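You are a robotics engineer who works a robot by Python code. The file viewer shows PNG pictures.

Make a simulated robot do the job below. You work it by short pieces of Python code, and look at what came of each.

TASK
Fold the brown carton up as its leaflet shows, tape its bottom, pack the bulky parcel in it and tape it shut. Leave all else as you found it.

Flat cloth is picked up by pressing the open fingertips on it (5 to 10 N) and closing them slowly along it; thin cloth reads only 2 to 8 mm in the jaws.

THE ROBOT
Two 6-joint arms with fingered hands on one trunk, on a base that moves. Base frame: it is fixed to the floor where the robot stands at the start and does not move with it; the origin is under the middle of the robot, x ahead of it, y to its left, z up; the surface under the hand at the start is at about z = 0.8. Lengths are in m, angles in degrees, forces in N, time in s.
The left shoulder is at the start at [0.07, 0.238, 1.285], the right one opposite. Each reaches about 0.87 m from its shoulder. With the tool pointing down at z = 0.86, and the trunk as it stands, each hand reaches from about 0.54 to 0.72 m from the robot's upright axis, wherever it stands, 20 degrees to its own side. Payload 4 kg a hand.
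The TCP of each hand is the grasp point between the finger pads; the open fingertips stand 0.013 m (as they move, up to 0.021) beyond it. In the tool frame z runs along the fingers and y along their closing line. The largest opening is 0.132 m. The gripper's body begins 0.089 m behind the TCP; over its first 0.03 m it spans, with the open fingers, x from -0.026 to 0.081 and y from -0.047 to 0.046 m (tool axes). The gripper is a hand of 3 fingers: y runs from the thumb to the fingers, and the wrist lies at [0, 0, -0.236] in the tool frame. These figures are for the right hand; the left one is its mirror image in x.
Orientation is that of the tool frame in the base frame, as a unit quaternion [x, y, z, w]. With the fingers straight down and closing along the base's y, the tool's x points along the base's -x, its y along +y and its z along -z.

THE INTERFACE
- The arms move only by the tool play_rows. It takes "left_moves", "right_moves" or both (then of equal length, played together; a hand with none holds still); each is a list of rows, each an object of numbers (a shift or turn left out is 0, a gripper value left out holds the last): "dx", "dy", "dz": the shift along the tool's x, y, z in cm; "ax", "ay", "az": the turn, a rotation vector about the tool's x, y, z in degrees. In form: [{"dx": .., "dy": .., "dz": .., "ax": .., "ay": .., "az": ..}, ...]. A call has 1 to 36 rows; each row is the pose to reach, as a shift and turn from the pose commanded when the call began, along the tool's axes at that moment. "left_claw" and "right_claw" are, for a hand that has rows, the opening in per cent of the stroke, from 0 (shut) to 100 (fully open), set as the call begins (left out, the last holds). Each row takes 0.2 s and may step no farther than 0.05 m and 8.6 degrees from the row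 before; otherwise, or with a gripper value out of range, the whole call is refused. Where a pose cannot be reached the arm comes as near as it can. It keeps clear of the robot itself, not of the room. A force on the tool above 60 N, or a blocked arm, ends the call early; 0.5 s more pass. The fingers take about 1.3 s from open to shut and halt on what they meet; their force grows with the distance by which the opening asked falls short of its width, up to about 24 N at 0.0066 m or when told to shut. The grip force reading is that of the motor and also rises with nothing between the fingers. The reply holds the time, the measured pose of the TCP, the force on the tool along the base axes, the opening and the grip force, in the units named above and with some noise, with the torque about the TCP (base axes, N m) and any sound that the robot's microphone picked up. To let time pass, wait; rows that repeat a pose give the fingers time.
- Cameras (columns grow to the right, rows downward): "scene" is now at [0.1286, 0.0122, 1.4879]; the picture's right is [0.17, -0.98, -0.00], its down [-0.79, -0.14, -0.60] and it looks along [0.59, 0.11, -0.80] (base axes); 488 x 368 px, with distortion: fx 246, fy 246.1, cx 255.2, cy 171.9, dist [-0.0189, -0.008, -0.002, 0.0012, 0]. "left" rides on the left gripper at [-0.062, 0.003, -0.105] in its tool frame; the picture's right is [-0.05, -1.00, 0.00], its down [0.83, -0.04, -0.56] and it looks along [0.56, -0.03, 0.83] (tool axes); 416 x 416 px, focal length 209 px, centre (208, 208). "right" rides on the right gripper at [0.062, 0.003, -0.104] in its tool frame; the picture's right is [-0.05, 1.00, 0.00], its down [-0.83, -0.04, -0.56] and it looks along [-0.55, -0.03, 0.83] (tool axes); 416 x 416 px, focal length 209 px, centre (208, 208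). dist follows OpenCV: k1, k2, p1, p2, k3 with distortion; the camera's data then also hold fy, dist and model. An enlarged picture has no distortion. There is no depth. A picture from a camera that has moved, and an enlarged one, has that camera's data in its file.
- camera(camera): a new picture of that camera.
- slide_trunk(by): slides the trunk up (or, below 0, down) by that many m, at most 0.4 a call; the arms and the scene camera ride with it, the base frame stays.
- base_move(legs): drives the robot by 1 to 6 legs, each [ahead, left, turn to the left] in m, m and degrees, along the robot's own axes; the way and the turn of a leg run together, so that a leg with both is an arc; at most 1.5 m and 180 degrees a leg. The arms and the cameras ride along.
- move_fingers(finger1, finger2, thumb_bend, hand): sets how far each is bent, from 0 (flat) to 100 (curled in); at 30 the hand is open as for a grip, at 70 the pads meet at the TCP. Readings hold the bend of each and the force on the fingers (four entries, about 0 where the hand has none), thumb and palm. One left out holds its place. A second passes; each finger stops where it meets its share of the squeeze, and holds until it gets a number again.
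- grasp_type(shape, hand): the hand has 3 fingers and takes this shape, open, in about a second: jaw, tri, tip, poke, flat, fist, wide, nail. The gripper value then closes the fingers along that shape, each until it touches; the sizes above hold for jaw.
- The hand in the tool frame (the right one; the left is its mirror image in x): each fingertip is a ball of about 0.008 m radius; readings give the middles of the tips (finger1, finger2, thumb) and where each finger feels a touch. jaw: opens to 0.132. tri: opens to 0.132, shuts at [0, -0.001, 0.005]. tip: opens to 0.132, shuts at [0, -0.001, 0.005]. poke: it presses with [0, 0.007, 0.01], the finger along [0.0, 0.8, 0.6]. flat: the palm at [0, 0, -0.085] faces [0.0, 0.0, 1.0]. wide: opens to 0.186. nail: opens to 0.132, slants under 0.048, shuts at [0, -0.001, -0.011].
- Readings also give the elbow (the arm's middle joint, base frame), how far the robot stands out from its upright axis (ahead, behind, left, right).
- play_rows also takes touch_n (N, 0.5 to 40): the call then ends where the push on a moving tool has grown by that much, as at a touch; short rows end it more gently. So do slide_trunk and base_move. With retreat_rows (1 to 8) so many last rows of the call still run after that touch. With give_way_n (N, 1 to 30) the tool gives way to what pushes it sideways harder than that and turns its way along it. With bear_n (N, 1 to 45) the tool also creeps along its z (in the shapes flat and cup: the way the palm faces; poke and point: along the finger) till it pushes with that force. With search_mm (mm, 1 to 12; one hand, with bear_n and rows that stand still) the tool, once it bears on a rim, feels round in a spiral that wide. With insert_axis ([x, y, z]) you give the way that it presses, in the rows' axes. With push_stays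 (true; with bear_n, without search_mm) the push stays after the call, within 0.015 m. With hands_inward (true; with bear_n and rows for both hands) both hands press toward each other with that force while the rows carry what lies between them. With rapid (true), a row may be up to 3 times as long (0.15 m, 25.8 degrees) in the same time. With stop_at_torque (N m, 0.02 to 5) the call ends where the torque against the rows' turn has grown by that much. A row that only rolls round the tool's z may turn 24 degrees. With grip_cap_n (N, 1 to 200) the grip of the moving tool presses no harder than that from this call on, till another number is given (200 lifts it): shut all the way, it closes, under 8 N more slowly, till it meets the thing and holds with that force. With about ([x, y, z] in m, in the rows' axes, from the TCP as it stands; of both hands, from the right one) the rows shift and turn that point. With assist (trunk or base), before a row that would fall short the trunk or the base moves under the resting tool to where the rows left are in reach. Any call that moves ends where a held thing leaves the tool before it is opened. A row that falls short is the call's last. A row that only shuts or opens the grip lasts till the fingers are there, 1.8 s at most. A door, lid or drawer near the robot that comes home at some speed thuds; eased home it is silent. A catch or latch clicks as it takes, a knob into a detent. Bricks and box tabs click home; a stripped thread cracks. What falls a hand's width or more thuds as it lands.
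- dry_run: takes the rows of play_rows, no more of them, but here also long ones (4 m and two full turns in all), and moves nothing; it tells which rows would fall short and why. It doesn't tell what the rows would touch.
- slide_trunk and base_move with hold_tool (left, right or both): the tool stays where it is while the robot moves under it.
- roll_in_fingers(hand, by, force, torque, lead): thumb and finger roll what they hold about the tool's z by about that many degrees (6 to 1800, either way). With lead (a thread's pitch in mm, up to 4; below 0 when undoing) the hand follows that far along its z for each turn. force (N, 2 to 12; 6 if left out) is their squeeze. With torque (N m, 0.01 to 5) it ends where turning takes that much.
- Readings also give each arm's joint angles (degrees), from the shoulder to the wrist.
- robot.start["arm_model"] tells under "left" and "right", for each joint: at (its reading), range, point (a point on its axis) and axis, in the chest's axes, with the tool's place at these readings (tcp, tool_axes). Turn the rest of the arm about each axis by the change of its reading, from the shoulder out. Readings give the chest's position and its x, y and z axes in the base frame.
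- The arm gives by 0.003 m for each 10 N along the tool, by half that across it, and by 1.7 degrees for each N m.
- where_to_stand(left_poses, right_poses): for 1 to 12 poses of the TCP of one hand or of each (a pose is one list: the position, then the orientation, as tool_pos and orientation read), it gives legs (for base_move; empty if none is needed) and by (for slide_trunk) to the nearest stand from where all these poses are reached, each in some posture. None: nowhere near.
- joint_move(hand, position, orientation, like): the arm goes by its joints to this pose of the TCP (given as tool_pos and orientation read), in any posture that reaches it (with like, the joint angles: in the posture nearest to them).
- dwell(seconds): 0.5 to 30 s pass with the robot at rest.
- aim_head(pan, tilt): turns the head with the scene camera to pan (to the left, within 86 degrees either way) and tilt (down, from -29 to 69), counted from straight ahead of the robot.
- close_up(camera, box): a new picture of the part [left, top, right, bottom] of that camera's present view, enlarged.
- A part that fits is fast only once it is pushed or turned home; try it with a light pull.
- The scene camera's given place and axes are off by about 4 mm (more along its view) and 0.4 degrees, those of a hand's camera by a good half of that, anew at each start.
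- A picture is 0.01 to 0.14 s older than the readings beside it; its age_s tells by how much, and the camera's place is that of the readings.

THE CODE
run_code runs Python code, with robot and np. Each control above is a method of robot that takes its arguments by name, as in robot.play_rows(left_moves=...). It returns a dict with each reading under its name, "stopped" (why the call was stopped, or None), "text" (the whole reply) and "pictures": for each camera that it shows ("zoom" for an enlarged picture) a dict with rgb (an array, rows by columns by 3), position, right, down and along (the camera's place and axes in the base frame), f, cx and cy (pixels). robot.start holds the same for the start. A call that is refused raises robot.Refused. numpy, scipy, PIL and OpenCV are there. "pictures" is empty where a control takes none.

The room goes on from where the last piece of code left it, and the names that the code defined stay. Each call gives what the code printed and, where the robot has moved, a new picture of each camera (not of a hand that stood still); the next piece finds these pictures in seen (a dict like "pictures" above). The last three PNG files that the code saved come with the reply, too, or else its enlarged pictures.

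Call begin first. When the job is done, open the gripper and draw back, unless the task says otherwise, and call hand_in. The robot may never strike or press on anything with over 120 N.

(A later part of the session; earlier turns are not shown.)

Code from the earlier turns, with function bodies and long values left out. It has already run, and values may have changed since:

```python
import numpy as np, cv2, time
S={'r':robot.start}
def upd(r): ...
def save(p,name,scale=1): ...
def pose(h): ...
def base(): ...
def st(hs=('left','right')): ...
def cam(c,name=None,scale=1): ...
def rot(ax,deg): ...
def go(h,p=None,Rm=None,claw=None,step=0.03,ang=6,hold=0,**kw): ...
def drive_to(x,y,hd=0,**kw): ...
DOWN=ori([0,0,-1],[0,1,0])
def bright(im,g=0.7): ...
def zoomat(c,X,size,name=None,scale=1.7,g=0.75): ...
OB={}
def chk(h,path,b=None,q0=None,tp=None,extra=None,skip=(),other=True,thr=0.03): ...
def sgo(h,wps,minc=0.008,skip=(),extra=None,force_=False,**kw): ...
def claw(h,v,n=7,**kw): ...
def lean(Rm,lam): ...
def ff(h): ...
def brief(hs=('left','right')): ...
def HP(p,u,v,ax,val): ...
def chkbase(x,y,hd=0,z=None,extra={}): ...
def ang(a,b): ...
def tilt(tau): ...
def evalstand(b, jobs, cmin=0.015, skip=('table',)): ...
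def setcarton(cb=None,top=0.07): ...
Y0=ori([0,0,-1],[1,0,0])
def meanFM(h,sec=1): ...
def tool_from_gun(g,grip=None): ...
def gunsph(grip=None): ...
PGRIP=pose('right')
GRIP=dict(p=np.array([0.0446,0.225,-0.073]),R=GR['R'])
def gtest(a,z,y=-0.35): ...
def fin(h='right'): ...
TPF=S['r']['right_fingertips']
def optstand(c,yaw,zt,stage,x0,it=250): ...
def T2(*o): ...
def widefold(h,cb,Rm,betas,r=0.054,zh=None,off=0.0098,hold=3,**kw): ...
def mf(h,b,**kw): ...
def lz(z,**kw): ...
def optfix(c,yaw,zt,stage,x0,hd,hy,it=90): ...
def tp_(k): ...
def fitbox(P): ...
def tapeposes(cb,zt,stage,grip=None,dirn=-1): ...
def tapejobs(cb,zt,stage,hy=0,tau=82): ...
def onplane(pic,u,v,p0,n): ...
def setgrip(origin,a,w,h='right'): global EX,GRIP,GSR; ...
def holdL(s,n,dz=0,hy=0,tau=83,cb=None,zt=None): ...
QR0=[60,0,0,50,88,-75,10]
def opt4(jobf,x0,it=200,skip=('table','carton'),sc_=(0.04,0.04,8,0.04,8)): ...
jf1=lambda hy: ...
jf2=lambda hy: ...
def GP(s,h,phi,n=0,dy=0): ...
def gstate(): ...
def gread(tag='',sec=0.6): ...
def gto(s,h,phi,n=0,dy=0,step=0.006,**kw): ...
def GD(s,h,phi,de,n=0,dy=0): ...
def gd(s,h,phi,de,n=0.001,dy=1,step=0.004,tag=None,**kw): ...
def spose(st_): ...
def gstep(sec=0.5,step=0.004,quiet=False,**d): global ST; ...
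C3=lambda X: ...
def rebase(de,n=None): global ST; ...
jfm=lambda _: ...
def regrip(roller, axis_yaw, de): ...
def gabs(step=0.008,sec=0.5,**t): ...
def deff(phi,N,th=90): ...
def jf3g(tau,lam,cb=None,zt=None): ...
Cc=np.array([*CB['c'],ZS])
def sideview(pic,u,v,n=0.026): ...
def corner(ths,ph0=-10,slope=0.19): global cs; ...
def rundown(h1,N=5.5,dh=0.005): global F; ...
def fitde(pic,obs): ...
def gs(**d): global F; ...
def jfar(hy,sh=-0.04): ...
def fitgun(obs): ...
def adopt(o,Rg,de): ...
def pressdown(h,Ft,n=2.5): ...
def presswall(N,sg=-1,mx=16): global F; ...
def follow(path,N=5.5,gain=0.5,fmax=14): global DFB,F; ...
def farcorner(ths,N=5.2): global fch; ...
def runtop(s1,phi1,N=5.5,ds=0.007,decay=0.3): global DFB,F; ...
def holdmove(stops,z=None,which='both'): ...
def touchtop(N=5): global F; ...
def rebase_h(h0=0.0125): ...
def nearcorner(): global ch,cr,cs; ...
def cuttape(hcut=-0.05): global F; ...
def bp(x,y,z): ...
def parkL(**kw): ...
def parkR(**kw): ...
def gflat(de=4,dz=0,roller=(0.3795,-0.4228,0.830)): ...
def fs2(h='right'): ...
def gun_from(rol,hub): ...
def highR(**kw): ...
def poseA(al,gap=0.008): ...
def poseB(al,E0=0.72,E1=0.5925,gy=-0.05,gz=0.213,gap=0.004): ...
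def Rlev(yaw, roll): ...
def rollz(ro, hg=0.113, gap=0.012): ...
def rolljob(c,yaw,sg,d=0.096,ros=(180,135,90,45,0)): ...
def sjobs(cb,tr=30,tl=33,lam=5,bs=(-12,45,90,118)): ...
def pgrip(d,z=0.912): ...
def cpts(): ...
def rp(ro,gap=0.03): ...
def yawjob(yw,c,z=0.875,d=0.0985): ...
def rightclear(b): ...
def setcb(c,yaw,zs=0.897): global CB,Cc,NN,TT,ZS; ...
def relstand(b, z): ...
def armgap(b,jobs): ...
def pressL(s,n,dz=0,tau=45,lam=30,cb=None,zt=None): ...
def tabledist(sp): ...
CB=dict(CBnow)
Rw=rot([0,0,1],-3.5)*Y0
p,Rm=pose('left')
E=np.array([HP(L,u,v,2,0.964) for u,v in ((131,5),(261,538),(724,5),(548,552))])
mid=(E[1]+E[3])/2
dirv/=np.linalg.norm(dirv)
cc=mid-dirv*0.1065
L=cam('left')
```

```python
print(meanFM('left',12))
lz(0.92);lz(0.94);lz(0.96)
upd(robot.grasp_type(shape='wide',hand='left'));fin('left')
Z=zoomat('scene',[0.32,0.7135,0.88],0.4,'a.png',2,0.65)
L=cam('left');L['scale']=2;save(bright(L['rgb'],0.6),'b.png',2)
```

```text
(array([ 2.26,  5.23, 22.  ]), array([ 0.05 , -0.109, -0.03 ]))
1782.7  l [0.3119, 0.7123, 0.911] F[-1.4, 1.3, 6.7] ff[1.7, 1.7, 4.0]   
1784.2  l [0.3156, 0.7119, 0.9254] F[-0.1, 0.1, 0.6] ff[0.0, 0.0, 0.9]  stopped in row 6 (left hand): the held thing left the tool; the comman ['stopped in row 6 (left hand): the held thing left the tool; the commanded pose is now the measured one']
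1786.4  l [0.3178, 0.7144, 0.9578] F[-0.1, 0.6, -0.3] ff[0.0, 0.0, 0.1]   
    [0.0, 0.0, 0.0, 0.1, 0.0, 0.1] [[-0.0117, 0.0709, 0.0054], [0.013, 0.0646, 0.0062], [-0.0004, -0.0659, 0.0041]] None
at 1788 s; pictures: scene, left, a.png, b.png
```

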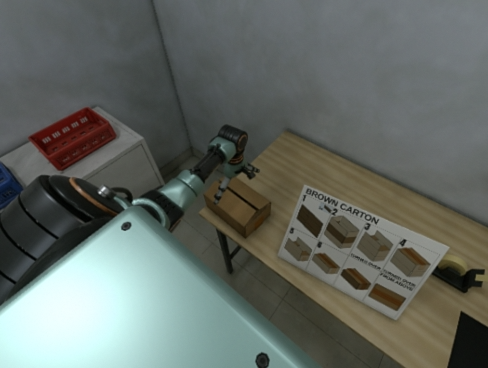

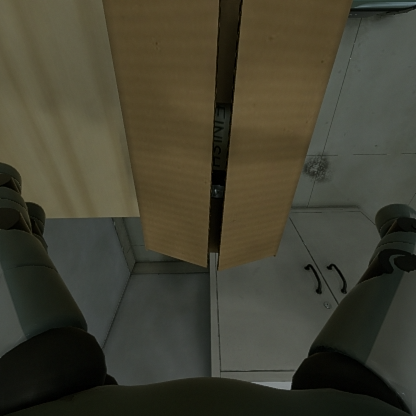

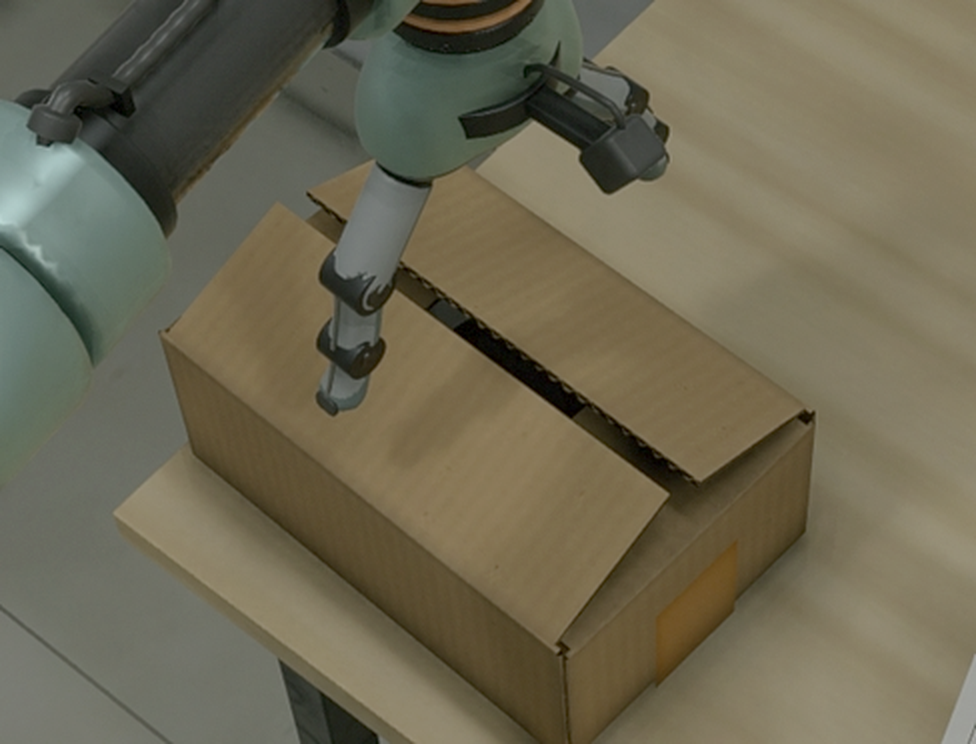

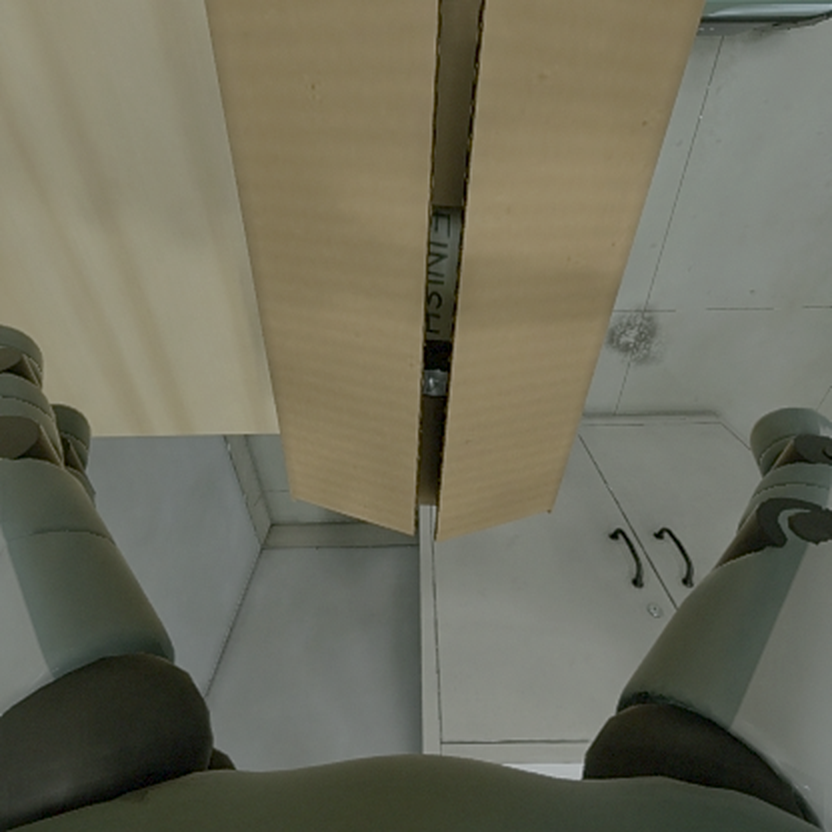

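```python
claw('left',100,5);fin('left')
p,Rm=pose('left')
E=np.array([HP(L,u,v,2,0.895) for u,v in ((205,0),(291,498),(705,0),(551,512))]);print(Rm.inv().apply(E-p).round(4))
mid=(E[1]+E[3])/2;dirv=((E[1]+E[3])-(E[0]+E[2]));dirv/=np.linalg.norm(dirv);cc=mid-dirv*0.1085;print(cc,np.degrees(np.arctan2(dirv[1],dirv[0])))
E2=np.array([HP(Z,u,v,2,0.895) for u,v in ((163,333),(565,655),(815,415))]);print(E2,(E2[0]+E2[2])/2,ang(E2[1],E2[0]))
```

```text
[0.0, 0.1, 0.1, 0.1, 0.0, 0.0] [[-0.0124, 0.1031, -0.0128], [0.0121, 0.103, -0.0123], [0.0002, -0.1021, -0.0162]] None
[[-0.0931  0.0653  0.063 ]
 [ 0.106   0.0624  0.0623]
 [-0.1011 -0.0801  0.0634]
 [ 0.1099 -0.084   0.0625]]
[0.30892088 0.71411895 0.895     ] 87.31687894176447
[[0.2455 0.8244 0.895 ]
 [0.235  0.6046 0.895 ]
 [0.376  0.5927 0.895 ]] [0.31075 0.70855 0.895  ] (np.float64(87.3), np.float64(0.2201))
at 1789 s; pictures: scene
```

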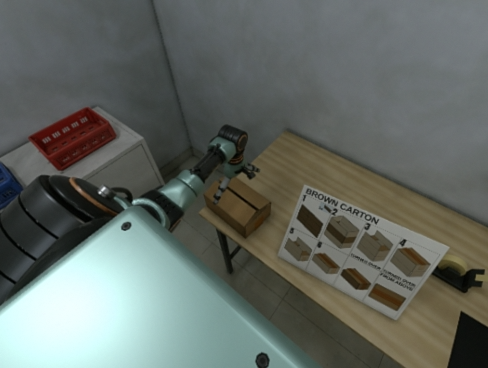

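```python
CB={'c':np.array([0.3093,0.712]),'yaw':87.3,'zh':0.894}
Rw=rot([0,0,1],-2.7)*Y0
go('left',[*CB['c'],0.92],Rw,step=0.01,hold=1);brief('left')
go('left',[*CB['c'],0.878],Rw,step=0.004,touch_n=2.5);brief('left')
claw('left',80,4,grip_cap_n=6);brief('left')
claw('left',68,5,grip_cap_n=6);brief('left');fin('left')
claw('left',60,4,grip_cap_n=16);brief('left');fin('left')
z0=pose('left')[0][2]
go('left',[*CB['c'],z0+0.006],Rw,step=0.002,hold=1);brief('left');print(meanFM('left',0.8));fin('left')
Z=zoomat('scene',[0.32,0.7135,0.88],0.4,'a.png',2,0.65)
```

```text
1790.3  l [0.3087, 0.7109, 0.9208] F[0.3, 0.3, 0.2] ff[0.0, 0.0, 0.0]   
1793.0  l [0.3096, 0.7129, 0.8778] F[0.9, 0.5, 0.5] ff[0.1, 0.0, 0.1]   
1795.0  l [0.3093, 0.713, 0.878] F[-0.6, -0.5, 1.0] ff[1.9, 1.8, 4.4]   
1796.2  l [0.3093, 0.713, 0.878] F[0.1, 0.1, 1.5] ff[1.8, 1.8, 4.4]   
    [1.8, 1.8, 0.0, 0.1, 4.4, 0.1] [[-0.0115, 0.0837, -0.0005], [0.0115, 0.0832, -0.0006], [0.0002, -0.0833, -0.0017]] [[-0.0115, 0.0742, -0.0153], [0.0104, 0.0747, -0.0158], [-0.0001, -0.0741, -0.0147]]
1797.2  l [0.3093, 0.713, 0.8782] F[-1.1, 0.0, 1.9] ff[7.1, 7.0, 15.1]   
    [7.1, 7.0, 0.2, 0.0, 15.1, 0.0] [[-0.0117, 0.0819, -0.0009], [0.0115, 0.0827, 0.0], [0.0001, -0.0811, -0.0003]] [[-0.0118, 0.0737, -0.014], [0.0113, 0.0739, -0.0141], [-0.0001, -0.0733, -0.0149]]
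1798.3  l [0.3092, 0.7123, 0.883] F[-0.3, -0.3, -4.0] ff[7.8, 7.6, 15.7]   
(array([ 0.12,  0.34, -3.59]), array([0.017, 0.014, 0.03 ]))
    [7.8, 7.8, 0.1, 0.0, 15.6, 0.1] [[-0.0117, 0.0819, -0.0009], [0.0115, 0.0827, 0.0], [-0.0002, -0.0799, -0.0004]] [[-0.0116, 0.073, -0.0143], [0.0114, 0.0738, -0.0138], [0.0, -0.0734, -0.0133]]
at 1799 s; pictures: scene, left, a.png
```

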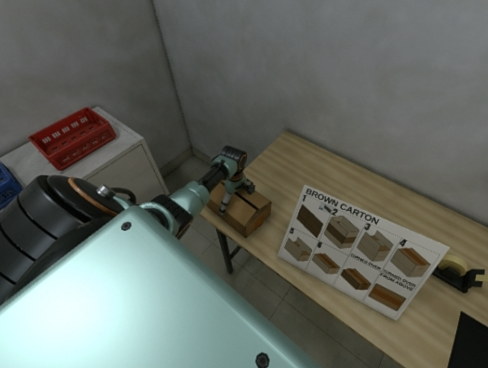

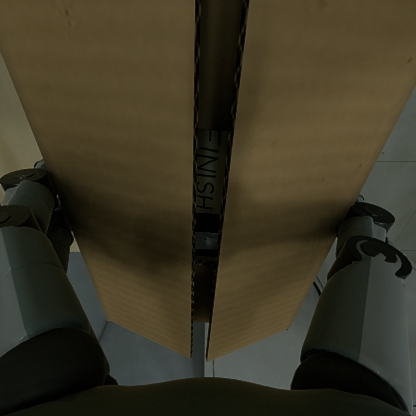

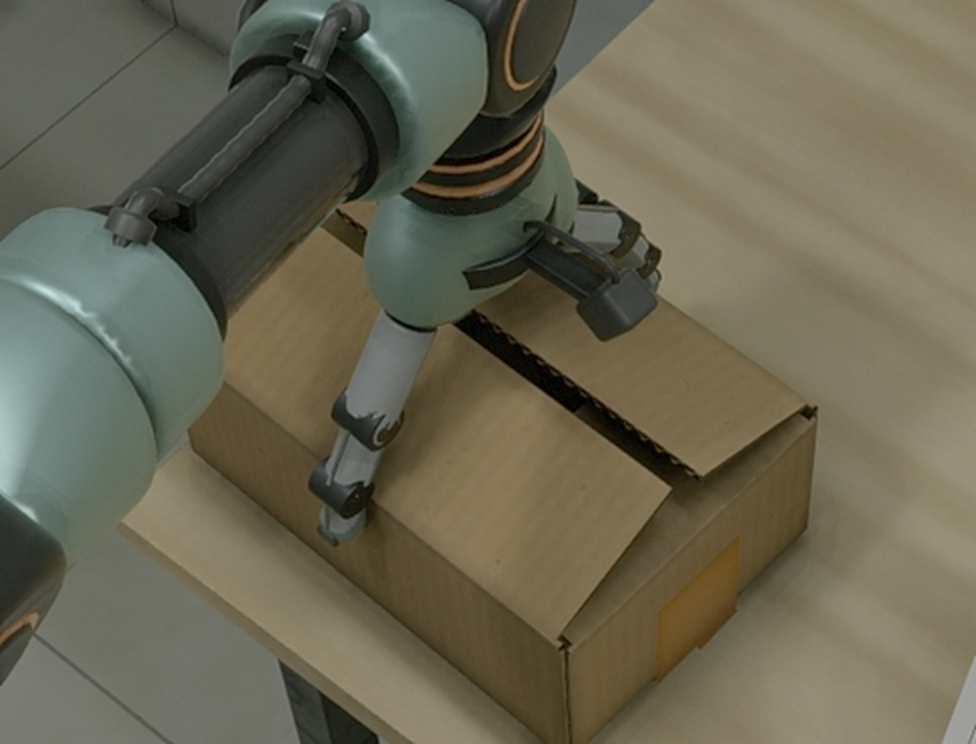

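```python
OB.pop('carton',None)
cT=np.array([0.335,0.75]);c0=CB['c'].copy()
wps=[(np.array([*(c0+(cT-c0)*k**2),z0+0.007]),rot([0,0,1],-2.7+86.7*k)*Y0) for k in np.linspace(0.05,1,20)]
sgo('left',wps,step=0.01,ang=4.5,hold=1);brief('left');fin('left')
Rw=wps[-1][1]
go('left',[*cT,z0-0.004],Rw,step=0.001,touch_n=4);brief('left');print(meanFM('left',0.6))
claw('left',100,6,grip_cap_n=200);brief('left')
go('left',[*cT,0.97],Rw,step=0.01,hold=1);brief('left')
Z=zoomat('scene',[0.335,0.75,0.87],0.4,'a.png',2,0.65)
L=cam('left');L['scale']=2;save(bright(L['rgb'],0.6),'b.png',2)
```

```text
1803.9  l [0.3344, 0.7501, 0.8868] F[0.0, 0.0, -4.3] ff[7.6, 7.3, 15.2]   
    [7.6, 7.3, 0.0, 0.0, 15.2, 0.0] [[-0.0117, 0.0819, -0.0009], [0.0115, 0.0827, 0.0], [-0.0002, -0.0799, -0.0004]] [[-0.0121, 0.0738, -0.0138], [0.0107, 0.0741, -0.0137], [0.0001, -0.073, -0.0139]]
1806.7  l [0.3367, 0.7495, 0.878] F[-0.1, -0.4, -1.7] ff[7.5, 7.2, 14.9]  stopped in row 11 (left hand): the force on the tool changed by as muc 
(array([ 0.48, -0.2 , -2.35]), array([ 0.048,  0.034, -0.03 ]))
1809.6  l [0.3366, 0.7497, 0.8779] F[-0.2, -0.0, 0.4] ff[0.0, 0.0, 0.0]   
1812.1  l [0.3339, 0.7501, 0.9717] F[0.2, -0.4, 1.1] ff[0.0, 0.1, 0.0]
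at 1812 s; pictures: scene, left, a.png, b.png
```

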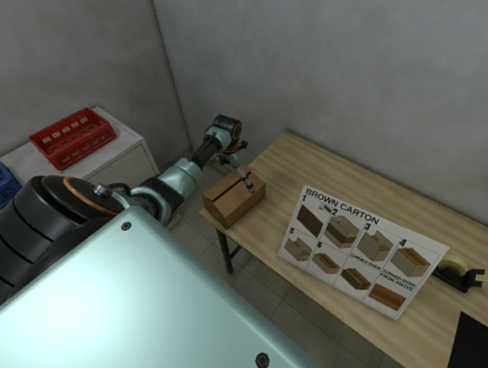

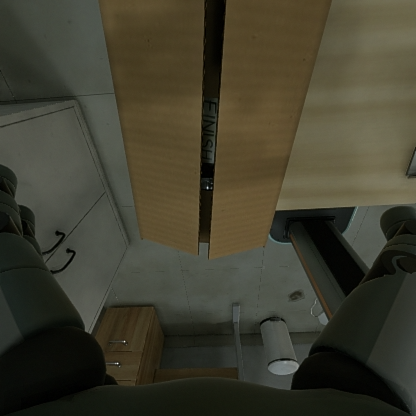

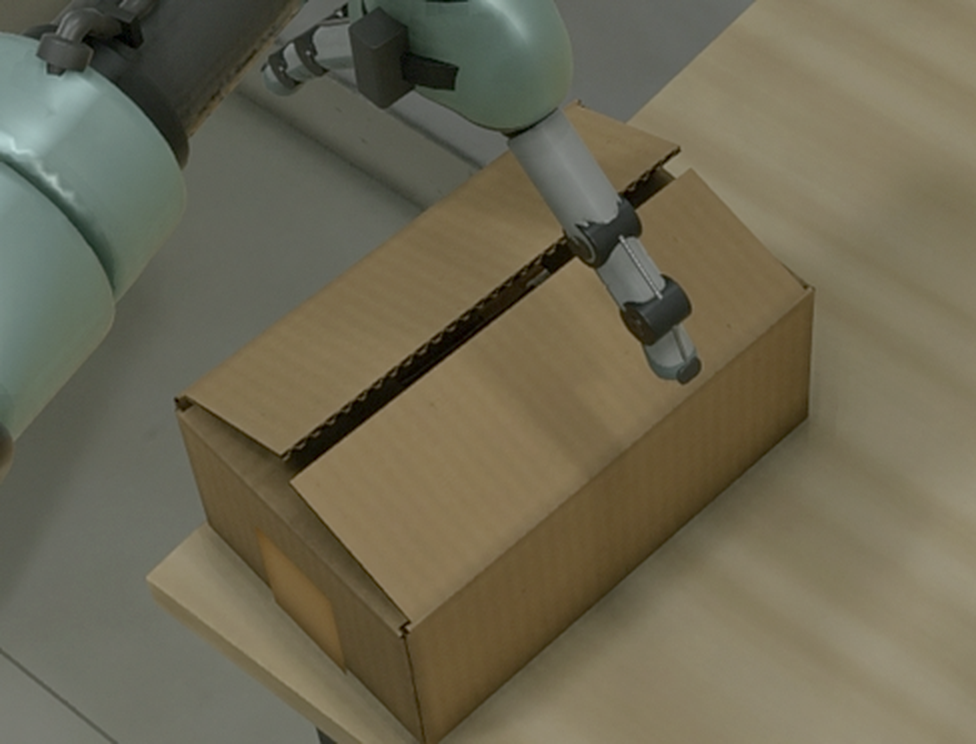

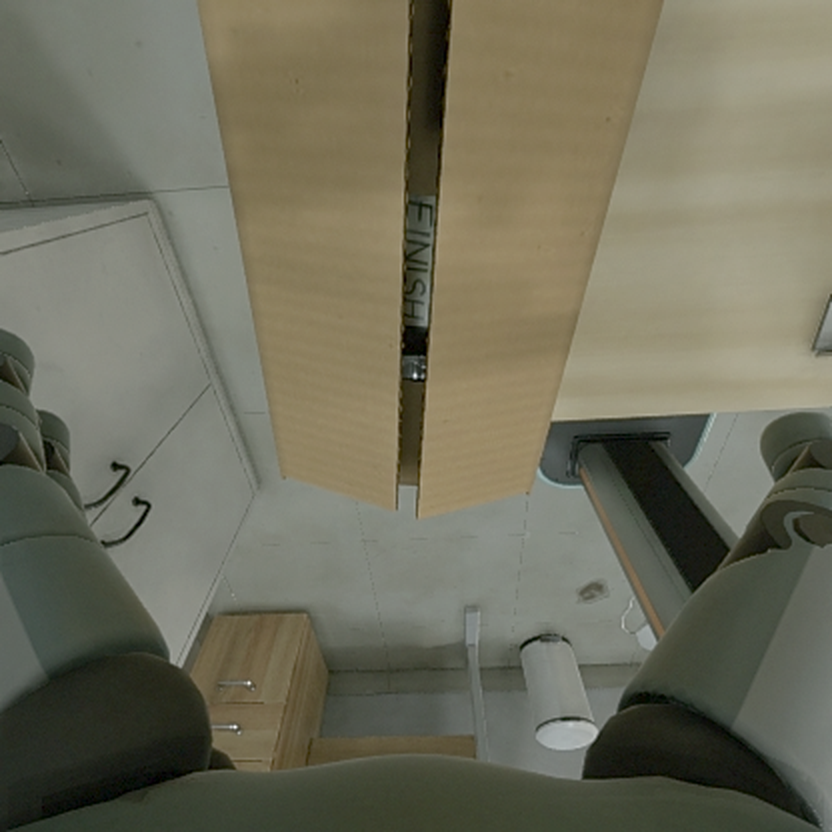

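```python
E2=np.array([HP(Z,u,v,2,0.895) for u,v in ((177,402),(408,632),(813,289),(579,103))]);print(E2);c,yw=fitbox(E2)
E=np.array([HP(L,u,v,2,0.895) for u,v in ((199,0),(282,478),(663,0),(529,493))]);mid=(E[1]+E[3])/2;dirv=((E[1]+E[3])-(E[0]+E[2]));dirv/=np.linalg.norm(dirv);cc=mid-dirv*0.1085;print(cc,np.degrees(np.arctan2(-dirv[1],-dirv[0])))
setcb((np.array(c)+cc[:2])/2,-6);setcarton(CB,0.03);print(CB)
sgo('left',[([0.335,0.74,1.02],Rw),([0.36,0.68,1.12],lean(Y0,22))],step=0.02)
upd(robot.grasp_type(shape='jaw',hand='left'));parkL()
print(chkbase(-0.275,0.28,0));drive_to(-0.275,0.28,0);print(chkbase(-0.275,0.006,0));drive_to(-0.274,0.006,0);st()
upd(robot.aim_head(pan=-30,tilt=52))
Z=zoomat('scene',[0.25,-0.35,0.83],0.42,'a.png',2,0.7)
```

```text
[[0.2371 0.8273 0.895 ]
 [0.2177 0.6868 0.895 ]
 [0.4352 0.6632 0.895 ]
 [0.4543 0.8033 0.895 ]]
centre [0.3361 0.7452] long (np.float64(-6.2), np.float64(0.2186)) wide (np.float64(82.2), np.float64(0.1416))
[0.33263782 0.75096928 0.895     ] -5.835091846798069
{'c': array([0.33435641, 0.74805964]), 'yaw': -6.0, 'zh': 0.894}
{}
{}
t 1823.8 stopped None base [-0.274, 0.006, 0.1] chest z 1.4809
  left [0.3084, 0.3257, 1.2018] x [0.29, 0.87, -0.41] y [0.82, -0.0, 0.57] z [0.5, -0.5, -0.71] F [0.5, 0.3, 0.7] M [0.03, -0.0, 0.04] gap 0.1303 gf 0.1 ff [0.1, 0.0, 0.0, 0.0, 0.1, 0.0] J [16.4, 43.0, 0.0, 100.0, 71.8, -76.8, 0.2]
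  right [0.3429, -0.3347, 1.3972] x [-0.44, 0.87, 0.24] y [0.47, -0.01, 0.88] z [0.77, 0.5, -0.4] F [0.5, 0.2, -0.4] M [0.01, 0.01, 0.01] gap 0.0028 gf 0.1 ff [0.0, 0.1, 0.0, 0.1, 0.0, 0.0] J [23.2, 59.2, 0.0, 107.3, 84.4, -56.9, -1.1]
at 1826 s; pictures: scene, right, left, a.png
```

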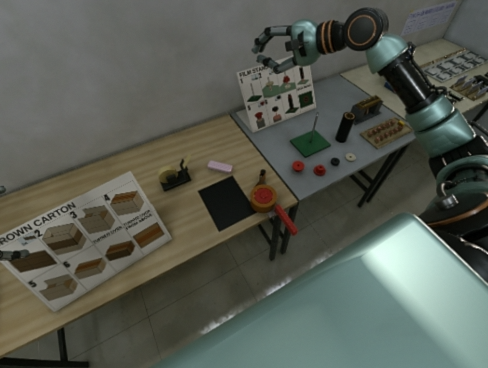

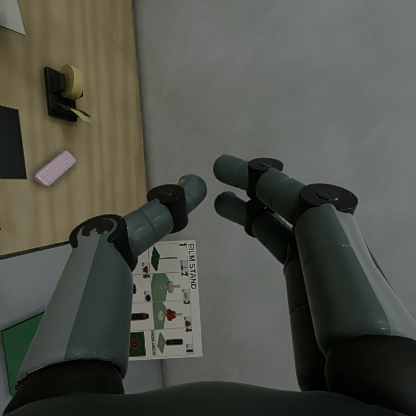

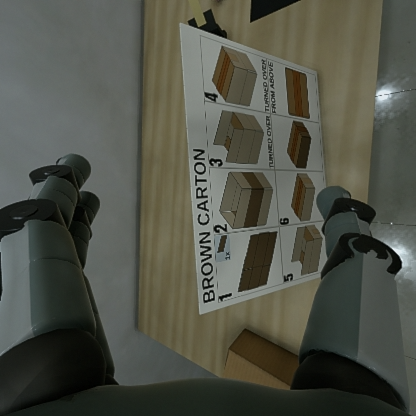

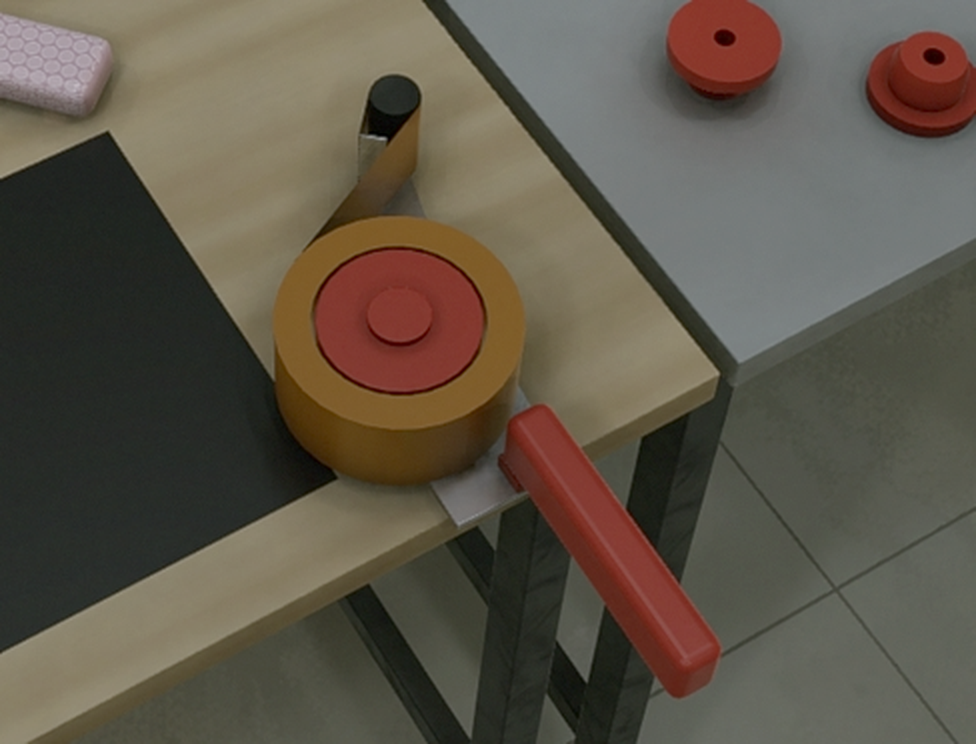

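```python
print('roller',HP(Z,394,95,2,0.856),'hub',HP(Z,400,314,2,0.86),'handle',HP(Z,529,417,2,0.841),HP(Z,699,652,2,0.841))
print(PGRIP if 'PGRIP' in globals() else None)
upd(robot.slide_trunk(by=1.453-S['r']['chest position'][2]))
upd(robot.grasp_type(shape='jaw',hand='right'))
sgo('right',[([0.28,-0.34,1.15],lean(rot([0,0,1],45)*DOWN*rot([0,0,1],0),35)) if False else (bp(0.56,-0.33,1.17),lean(tilt(15)*Y0,35)),([0.22,-0.335,1.02],lean(rot([0,0,1],-45)*DOWN,15)),([0.158,-0.337,0.92],DOWN)],claw=100,hold=2,step=0.025);st('right')
Rr=cam('right');Rr['scale']=2;save(bright(Rr['rgb'],0.6),'b.png',2)
```

```text
roller [ 0.3868 -0.383   0.856 ] hub [ 0.2823 -0.3229  0.86  ] handle [ 0.2218 -0.3502  0.841 ] [ 0.1004 -0.3503  0.841 ]
(array([ 0.15578267, -0.37154222,  0.755     ]), Rotation.from_matrix(array([[-0.99912584,  0.04180387,  0.        ],
                            [ 0.04180387,  0.99912584,  0.        ],
                            [ 0.        ,  0.        , -1.        ]])))
t 1834.4 stopped None base [-0.274, 0.006, 0.1] chest z 1.4547
  right [0.1599, -0.3406, 0.9204] x [-1.0, 0.0, -0.0] y [0.0, 1.0, 0.0] z [0.0, 0.0, -1.0] F [0.5, 0.1, 0.2] M [-0.01, 0.02, -0.01] gap 0.131 gf 0.0 ff [0.0, 0.1, 0.0, 0.0, 0.1, 0.0] J [3.1, 19.1, 0.0, 92.9, 19.2, -95.6, -89.0]
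at 1834 s; pictures: scene, right, left, b.png
```

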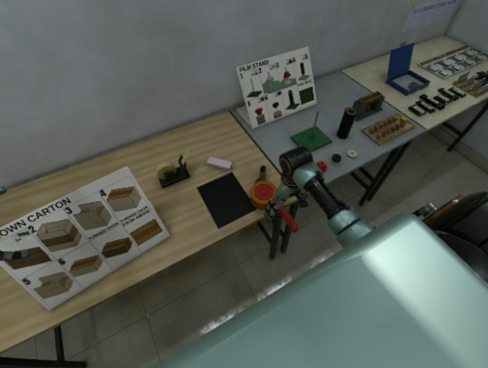

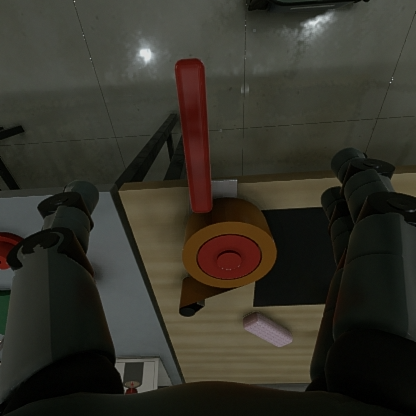

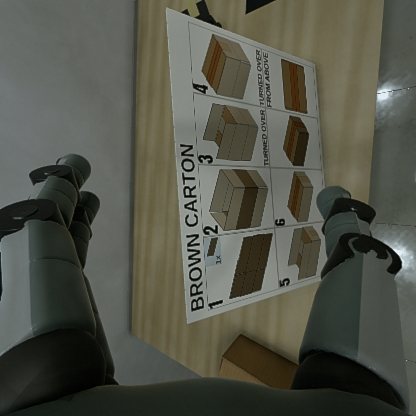

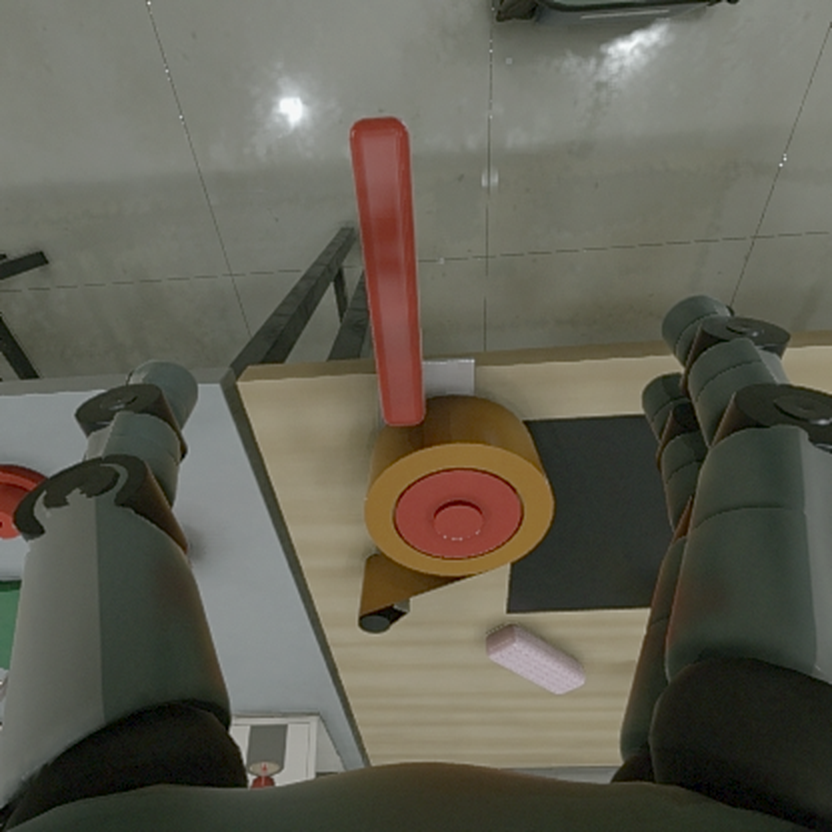

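```python
h1,h2=HP(Rr,380,127,2,0.838),HP(Rr,404,418,2,0.838);ro=HP(Rr,376,623,2,0.856);hb=HP(Rr,459,521,2,0.86);print(h1,h2,ro,hb,ang(h1,h2))
yawg=float(ang(h1,h2)[0]);Rg0=rot([0,0,1],yawg)*DOWN
xg=0.5*(ro[0]+0.3868)-0.227;yg=h1[1]+(h2[1]-h1[1])*(xg-h1[0])/(h2[0]-h1[0])+0.009;print(xg,yg)
OBg=OB.pop('gun',None)
go('right',[xg,yg,0.86],Rg0,step=0.015,hold=1);brief('right')
go('right',[xg,yg,0.775],Rg0,step=0.005,touch_n=2);brief('right')
go('right',[xg,yg,0.748],Rg0,step=0.001,touch_n=1.5);brief('right');fin('right')
Z=zoomat('scene',[0.2,-0.35,0.83],0.36,'a.png',2,0.7)
```

```text
[ 0.0929 -0.3487  0.838 ] [ 0.2225 -0.3485  0.838 ] [ 0.389  -0.3797  0.856 ] [ 0.2802 -0.3204  0.86  ] (np.float64(0.1), np.float64(0.1296))
0.16090000000000002 -0.33959506172839504
1835.8  r [0.161, -0.3383, 0.861] F[-0.2, -1.0, -0.2] ff[0.1, 0.1, 0.1]   
1839.8  r [0.1603, -0.3405, 0.7731] F[-0.1, -0.2, -0.5] ff[0.2, 0.0, 0.0]   
1844.6  r [0.1613, -0.3392, 0.7555] F[0.3, -0.1, 1.3] ff[0.0, 0.0, 0.1]  stopped in row 21 (right hand): the force on the tool changed by as mu 
    [0.0, 0.0, 0.0, 0.1, 0.1, 0.8] [[0.0118, 0.074, 0.0049], [-0.0117, 0.0732, 0.0048], [-0.0001, -0.0751, 0.0039]] None
at 1845 s; pictures: scene, right, a.png
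```

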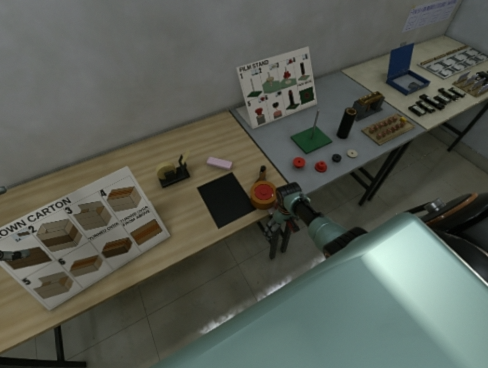

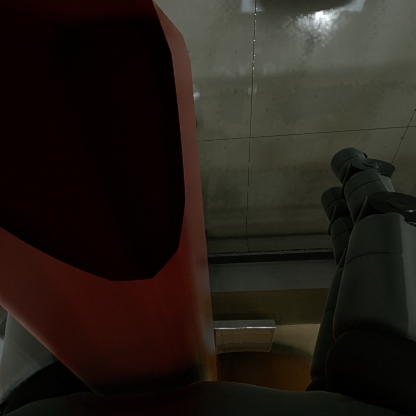

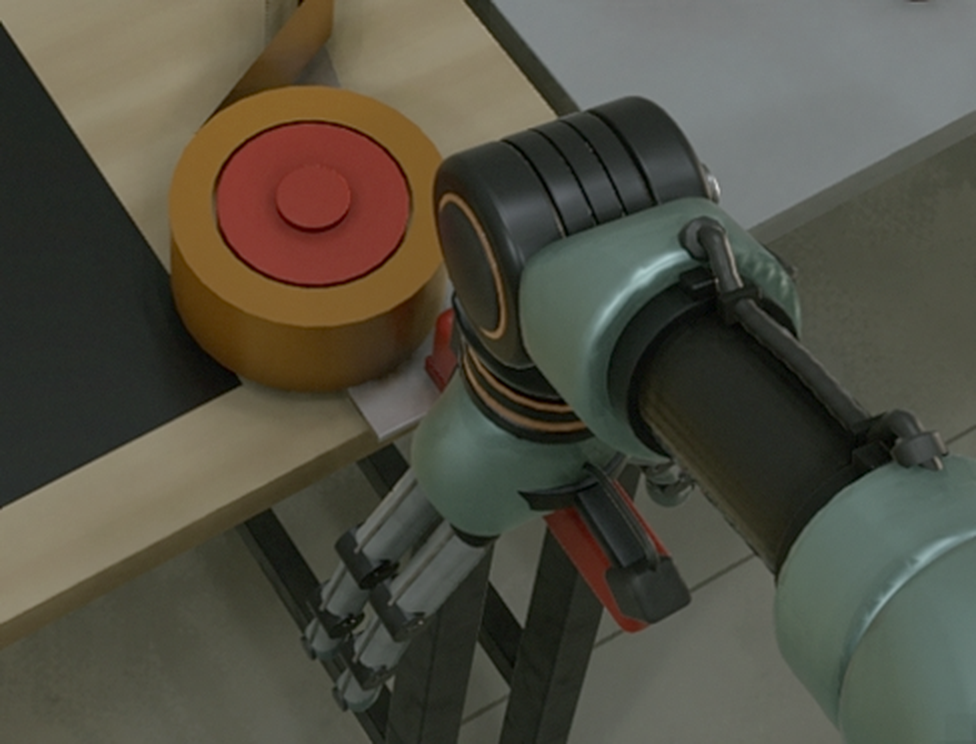

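```python
upd(robot.grasp_type(shape='fist',hand='right'));fs2();brief('right')
print(meanFM('right',1));fs2();print(S['r']['right_touch'])
Z=zoomat('scene',[0.25,-0.35,0.83],0.42,'a.png',2,0.7)
```

```text
fist [100.0, 100.0, 89.0] [[0.0126, -0.0337, -0.0739], [-0.0115, -0.0347, -0.074], [-0.0001, 0.0099, -0.005]] [3.2, 5.3, 0.0, 0.0, 0.0, 10.2] [0.1 0.2 0.1] None
1846.2  r [0.163, -0.3396, 0.7566] F[0.1, 0.2, 0.1] ff[3.2, 5.3, 0.0]   
(array([-0.04,  0.71, -0.88]), array([ 0.027, -0.012,  0.05 ]))
fist [100.0, 100.0, 90.0] [[0.0128, -0.0315, -0.0761], [-0.0121, -0.0318, -0.076], [0.0, 0.008, -0.0061]] [2.4, 3.8, 0.1, 0.1, 0.1, 18.0] [-0.4  0.1 -0.9] None
[[0.012, 0.001, -0.0585], [-0.0124, 0.001, -0.0584], None]
at 1847 s; pictures: scene, right, a.png
```

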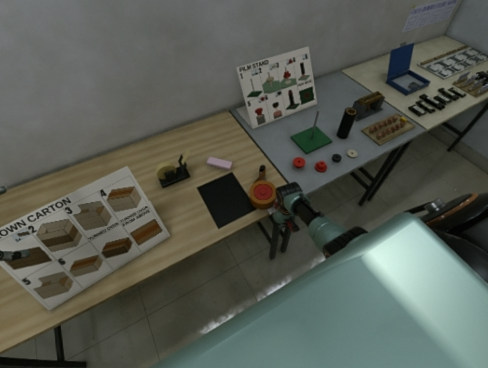

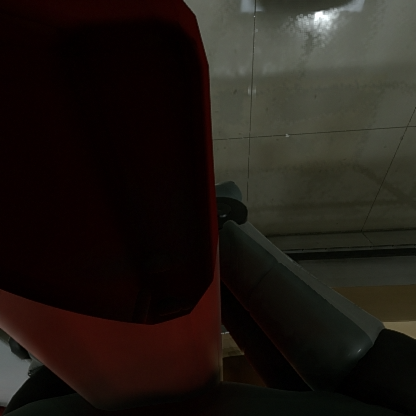

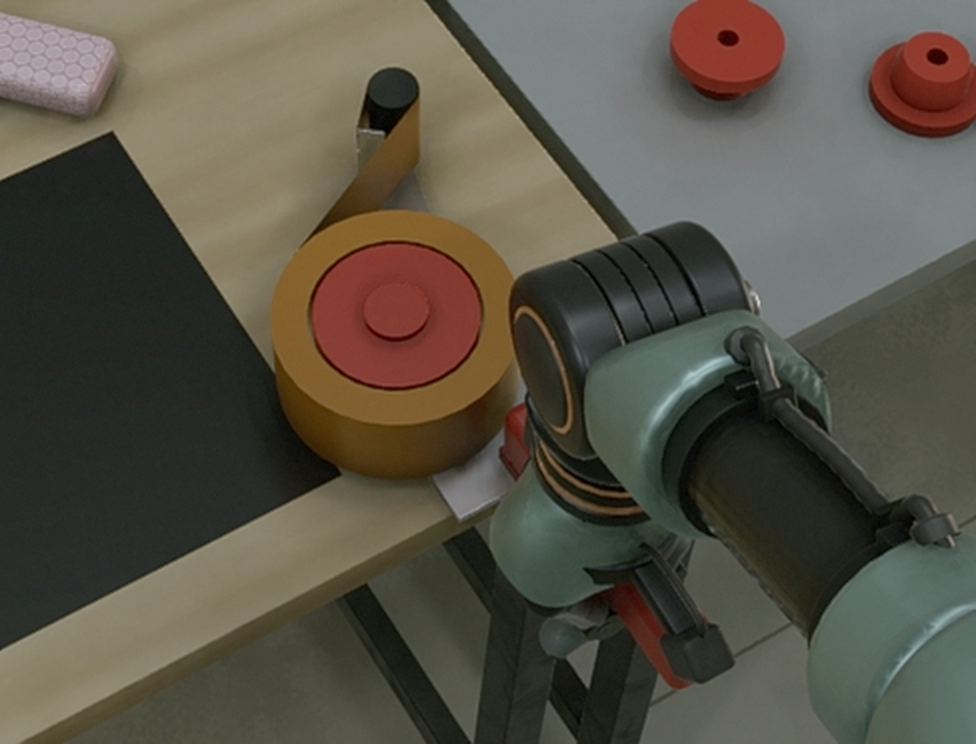

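```python
GRIPold=GRIP
setgrip(np.array([0.389,-0.382,0.83]),np.array([-1,0,0.]),np.array([0,0,1.]));print(GRIP['p'],GRIPold['p'])
p0,R0=pose('right')
for dz in (0.01,0.02,0.035):
    go('right',p0+[0,0,dz],R0,step=0.003,hold=1);brief('right');fs2()
print(meanFM('right',1.5));fs2()
Z=zoomat('scene',[0.25,-0.35,0.86],0.42,'a.png',2,0.7)
```

```text
[ 0.04213188  0.22603601 -0.0734    ] [ 0.06863652  0.23538607 -0.0720751 ]
1848.4  r [0.1621, -0.3393, 0.7643] F[0.3, -0.3, -3.9] ff[0.9, 6.5, 0.1]   
fist [100.0, 100.0, 90.0] [[0.0128, -0.0315, -0.0761], [-0.0121, -0.0318, -0.076], [0.0, 0.008, -0.0061]] [0.9, 6.5, 0.0, 0.0, 0.1, 14.0] [ 0.3 -0.3 -3.9] None
1849.8  r [0.1613, -0.3396, 0.776] F[-0.3, 0.1, -3.8] ff[0.4, 9.0, 0.0]   
fist [100.0, 100.0, 90.0] [[0.0122, -0.0324, -0.0767], [-0.0121, -0.0318, -0.076], [0.0, 0.008, -0.0061]] [0.4, 9.0, 0.1, 0.0, 0.0, 13.1] [-0.3  0.1 -3.8] None
1851.4  r [0.1621, -0.3407, 0.791] F[-0.3, 0.3, -3.3] ff[0.4, 9.4, 0.0]   
fist [100.0, 100.0, 90.0] [[0.0122, -0.0324, -0.0767], [-0.0121, -0.0318, -0.076], [0.0, 0.008, -0.0061]] [0.4, 9.4, 0.0, 0.1, 0.0, 13.0] [-0.3  0.3 -3.3] None
(array([ 0.16, -0.11, -4.18]), array([-0.095,  0.456, -0.02 ]))
fist [100.0, 100.0, 90.0] [[0.0122, -0.0324, -0.0767], [-0.0121, -0.0318, -0.076], [0.0, 0.008, -0.0061]] [0.4, 9.4, 0.0, 0.1, 0.1, 12.9] [ 0.4  0.1 -3.8] None
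at 1853 s; pictures: scene, right, a.png
```

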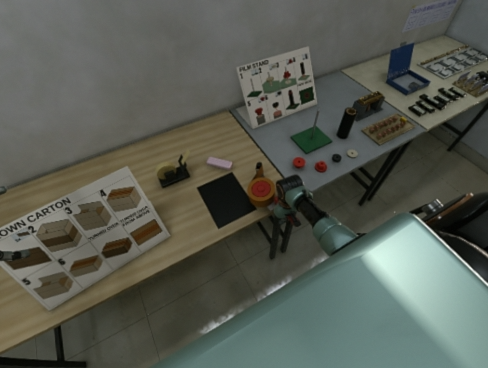

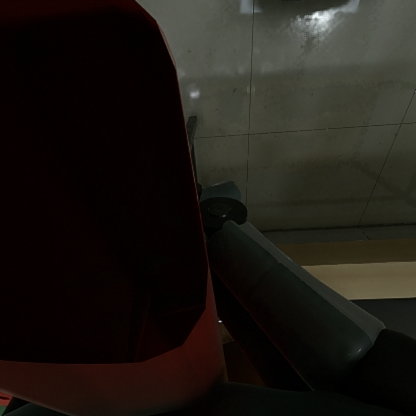

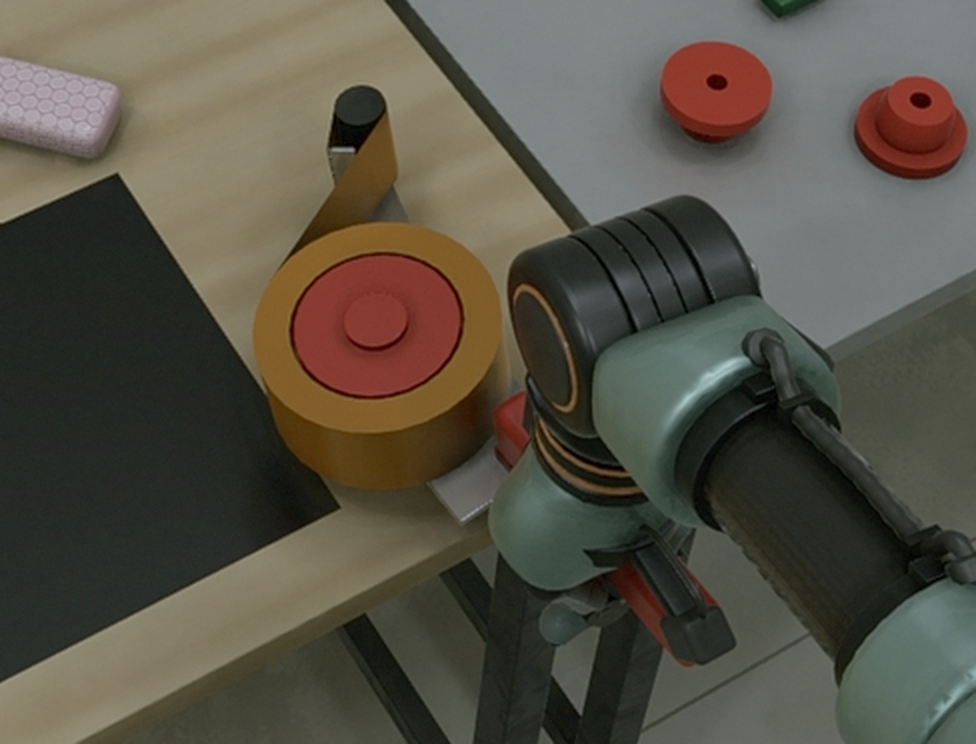

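```python
GRIPnom=GRIP;GSB=np.vstack([gunsph(GRIPnom),gunsph(GRIPold)])
go('right',p0+[-0.005,0,0.10],R0,step=0.008);brief('right')
sgo('right',[(p0+[0.02,0.005,0.20],lean(R0,8)),(bp(0.53,-0.33,1.10),lean(DOWN,30))],extra=GSB,step=0.015,ang=4);brief('right');fs2()
upd(robot.slide_trunk(by=1.483-S['r']['chest position'][2]));st();fs2()
GRIP=GRIPold;GSR=gunsph(GRIP);EX={'right':GSB}
bF=relstand((-0.265,0.785,1),1.315);print(bF)
v=opt4(jfar,[*bF,-6],it=80);print(armgap(v[:4],jfar(v[4])))
for h,ps,q0,tp,ex in jfar(v[4]): print('   ',h,chk(h,ps,v[:4],q0,tp,ex,skip=('carton',),thr=0.06))
print(chkbase(-0.40,0.006,0,extra=EX),chkbase(-0.40,0.74,0,extra=EX))
```

```text
1855.2  r [0.1574, -0.3402, 0.8568] F[-0.7, -0.4, -3.5] ff[0.5, 9.2, 0.1]   
1859.3  r [0.252, -0.3233, 1.1039] F[-0.2, 1.1, -4.1] ff[0.4, 10.9, 0.1]   
fist [100.0, 100.0, 89.0] [[0.0122, -0.0324, -0.0767], [-0.0121, -0.0318, -0.076], [0.0003, 0.0073, -0.005]] [0.4, 10.9, 0.0, 0.1, 0.1, 11.7] [-0.2  1.1 -4.1] None
t 1860.3 stopped None base [-0.274, 0.006, 0.1] chest z 1.4816
  left [0.3086, 0.3277, 1.2023] x [0.29, 0.87, -0.41] y [0.82, -0.0, 0.57] z [0.5, -0.5, -0.71] F [-0.3, 0.8, -0.8] M [0.0, -0.04, -0.03] gap 0.1303 gf 0.1 ff [0.0, 0.0, 0.0, 0.0, 0.0, 0.0] J [16.4, 42.9, 0.0, 100.0, 71.7, -76.8, 0.2]
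  right [0.2533, -0.3227, 1.1304] x [-0.86, -0.0, -0.5] y [-0.0, 1.0, 0.0] z [0.5, 0.0, -0.86] F [0.1, -0.7, -3.6] M [-0.09, 0.28, 0.02] gap 0.0 gf 0.0 ff [0.4, 10.9, 0.0, 0.1, 0.1, 11.8] J [4.9, 27.8, 0.0, 118.3, 24.9, -90.0, -77.3]
fist [100.0, 100.0, 89.0] [[0.0122, -0.0324, -0.0767], [-0.0121, -0.0318, -0.076], [0.0003, 0.0073, -0.005]] [0.4, 10.9, 0.0, 0.1, 0.1, 11.8] [ 0.1 -0.7 -3.6] None
(np.float64(-0.2813252049937128), np.float64(0.7231390020163324), 10.0, 1.249)
score 12.6 [-0.279, 0.729, 9.952, 1.25, -6.784] [[[57, 2, 0, 48, 88, -57, 1], [25, -3, 0, 94, 78, -57, 3]], [[47, -9, 0, 27, 73, -102, -17], [47, -9, 0, 27, 73, -102, -17]]]
[0.148, 0.141, 0.056, 0.051, 0.047]
    right {'err': np.float64(0.0), 'marg': np.float64(19.9), 'q': [25.0, -3.0, 0.0, 94.0, 78.0, -57.0, 3.0], 'near': {'leaflet': 0.032, 'table': 0.037}}
    left {'err': np.float64(0.0001), 'marg': np.float64(13.1), 'q': [47.0, -9.0, 0.0, 27.0, 73.0, -102.0, -17.0], 'near': {}}
{} {}
at 1860 s; pictures: scene, right, left
```

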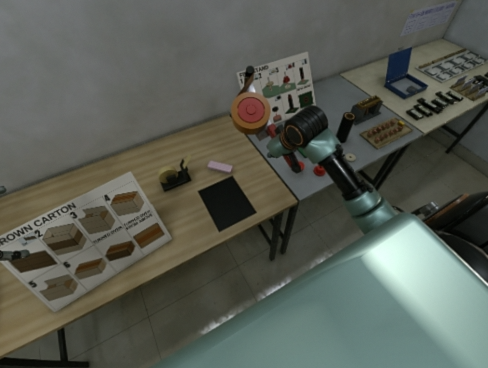

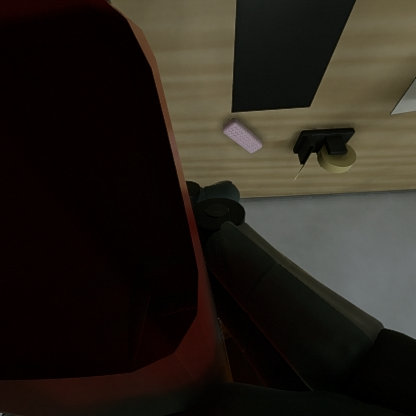

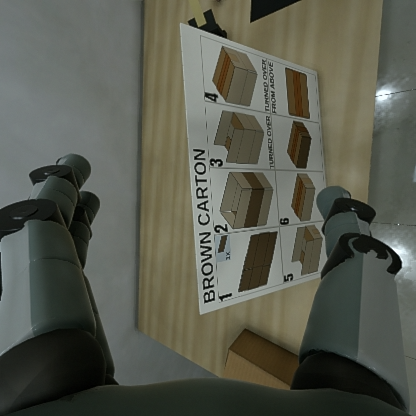

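```python
c=chkbase(-0.29,0.73,0,extra=EX);print(c);assert not c
drive_to(-0.29,0.72,0);print(chkbase(-0.279,0.729,10,extra=EX));drive_to(-0.279,0.729,10);st();fs2()
upd(robot.aim_head(pan=-8,tilt=48))
Z=zoomat('scene',Cc-[0,0,0.02],0.36,'a.png',2,0.7)
for z in (1.48,1.40,1.33):
    for x in ((-0.03,0.17,60,8),(-0.08,0.12,75,8),(-0.14,0.10,80,8)):
        print(z,x,evalstand((*base(),z),[('right',[tool_from_gun(GD(*x))],QR0,TPF,GSR)]))
```

```text
{}
{}
t 1867.2 stopped None base [-0.284, 0.731, 9.8] chest z 1.482
  left [0.24, 1.1484, 1.2022] x [0.14, 0.9, -0.41] y [0.81, 0.14, 0.57] z [0.57, -0.41, -0.71] F [-0.9, 0.1, 0.4] M [-0.02, 0.01, -0.01] gap 0.1303 gf 0.1 ff [0.0, 0.0, 0.1, 0.0, 0.0, 0.1] J [16.4, 42.9, 0.0, 99.9, 71.7, -76.8, 0.1]
  right [0.296, 0.4983, 1.1303] x [-0.85, -0.15, -0.5] y [-0.17, 0.98, -0.0] z [0.49, 0.08, -0.87] F [0.7, -0.2, -4.7] M [-0.17, 0.24, 0.01] gap 0.0 gf 0.1 ff [0.3, 12.0, 0.0, 0.0, 0.0, 12.1] J [5.4, 27.5, 0.0, 117.9, 24.8, -90.7, -77.7]
fist [100.0, 100.0, 89.0] [[0.0123, -0.0322, -0.0777], [-0.0125, -0.0317, -0.0772], [0.0, 0.0057, -0.0056]] [0.3, 12.0, 0.0, 0.0, 0.0, 12.1] [ 0.7 -0.2 -4.7] None
1.48 (-0.03, 0.17, 60, 8) (np.float64(4.5578805850536686), [[[14, -5, 0, 96, 81, -57, -7]]])
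1.48 (-0.08, 0.12, 75, 8) (np.float64(19.9160869288858), [[[33, 0, 0, 65, 90, -55, -5]]])
1.48 (-0.14, 0.1, 80, 8) (np.float64(-99.00632524755073), None)
1.4 (-0.03, 0.17, 60, 8) (np.float64(5.385490836187284), [[[20, -6, 0, 104, 72, -59, 9]]])
1.4 (-0.08, 0.12, 75, 8) (np.float64(20.8898914732392), [[[35, 0, 0, 75, 81, -56, 10]]])
1.4 (-0.14, 0.1, 80, 8) (np.float64(28.090293802779193), [[[53, 2, 0, 40, 92, -56, -4]]])
1.33 (-0.03, 0.17, 60, 8) (np.float64(7.499158497006858), [[[27, -7, 0, 108, 66, -63, 21]]])
1.33 (-0.08, 0.12, 75, 8) (np.float64(22.778178697349624), [[[40, 0, 0, 81, 75, -58, 22]]])
1.33 (-0.14, 0.1, 80, 8) (28.392317778704324, [[[55, 2, 0, 50, 85, -57, 9]]])
at 1869 s; pictures: scene, right, left, a.png
```

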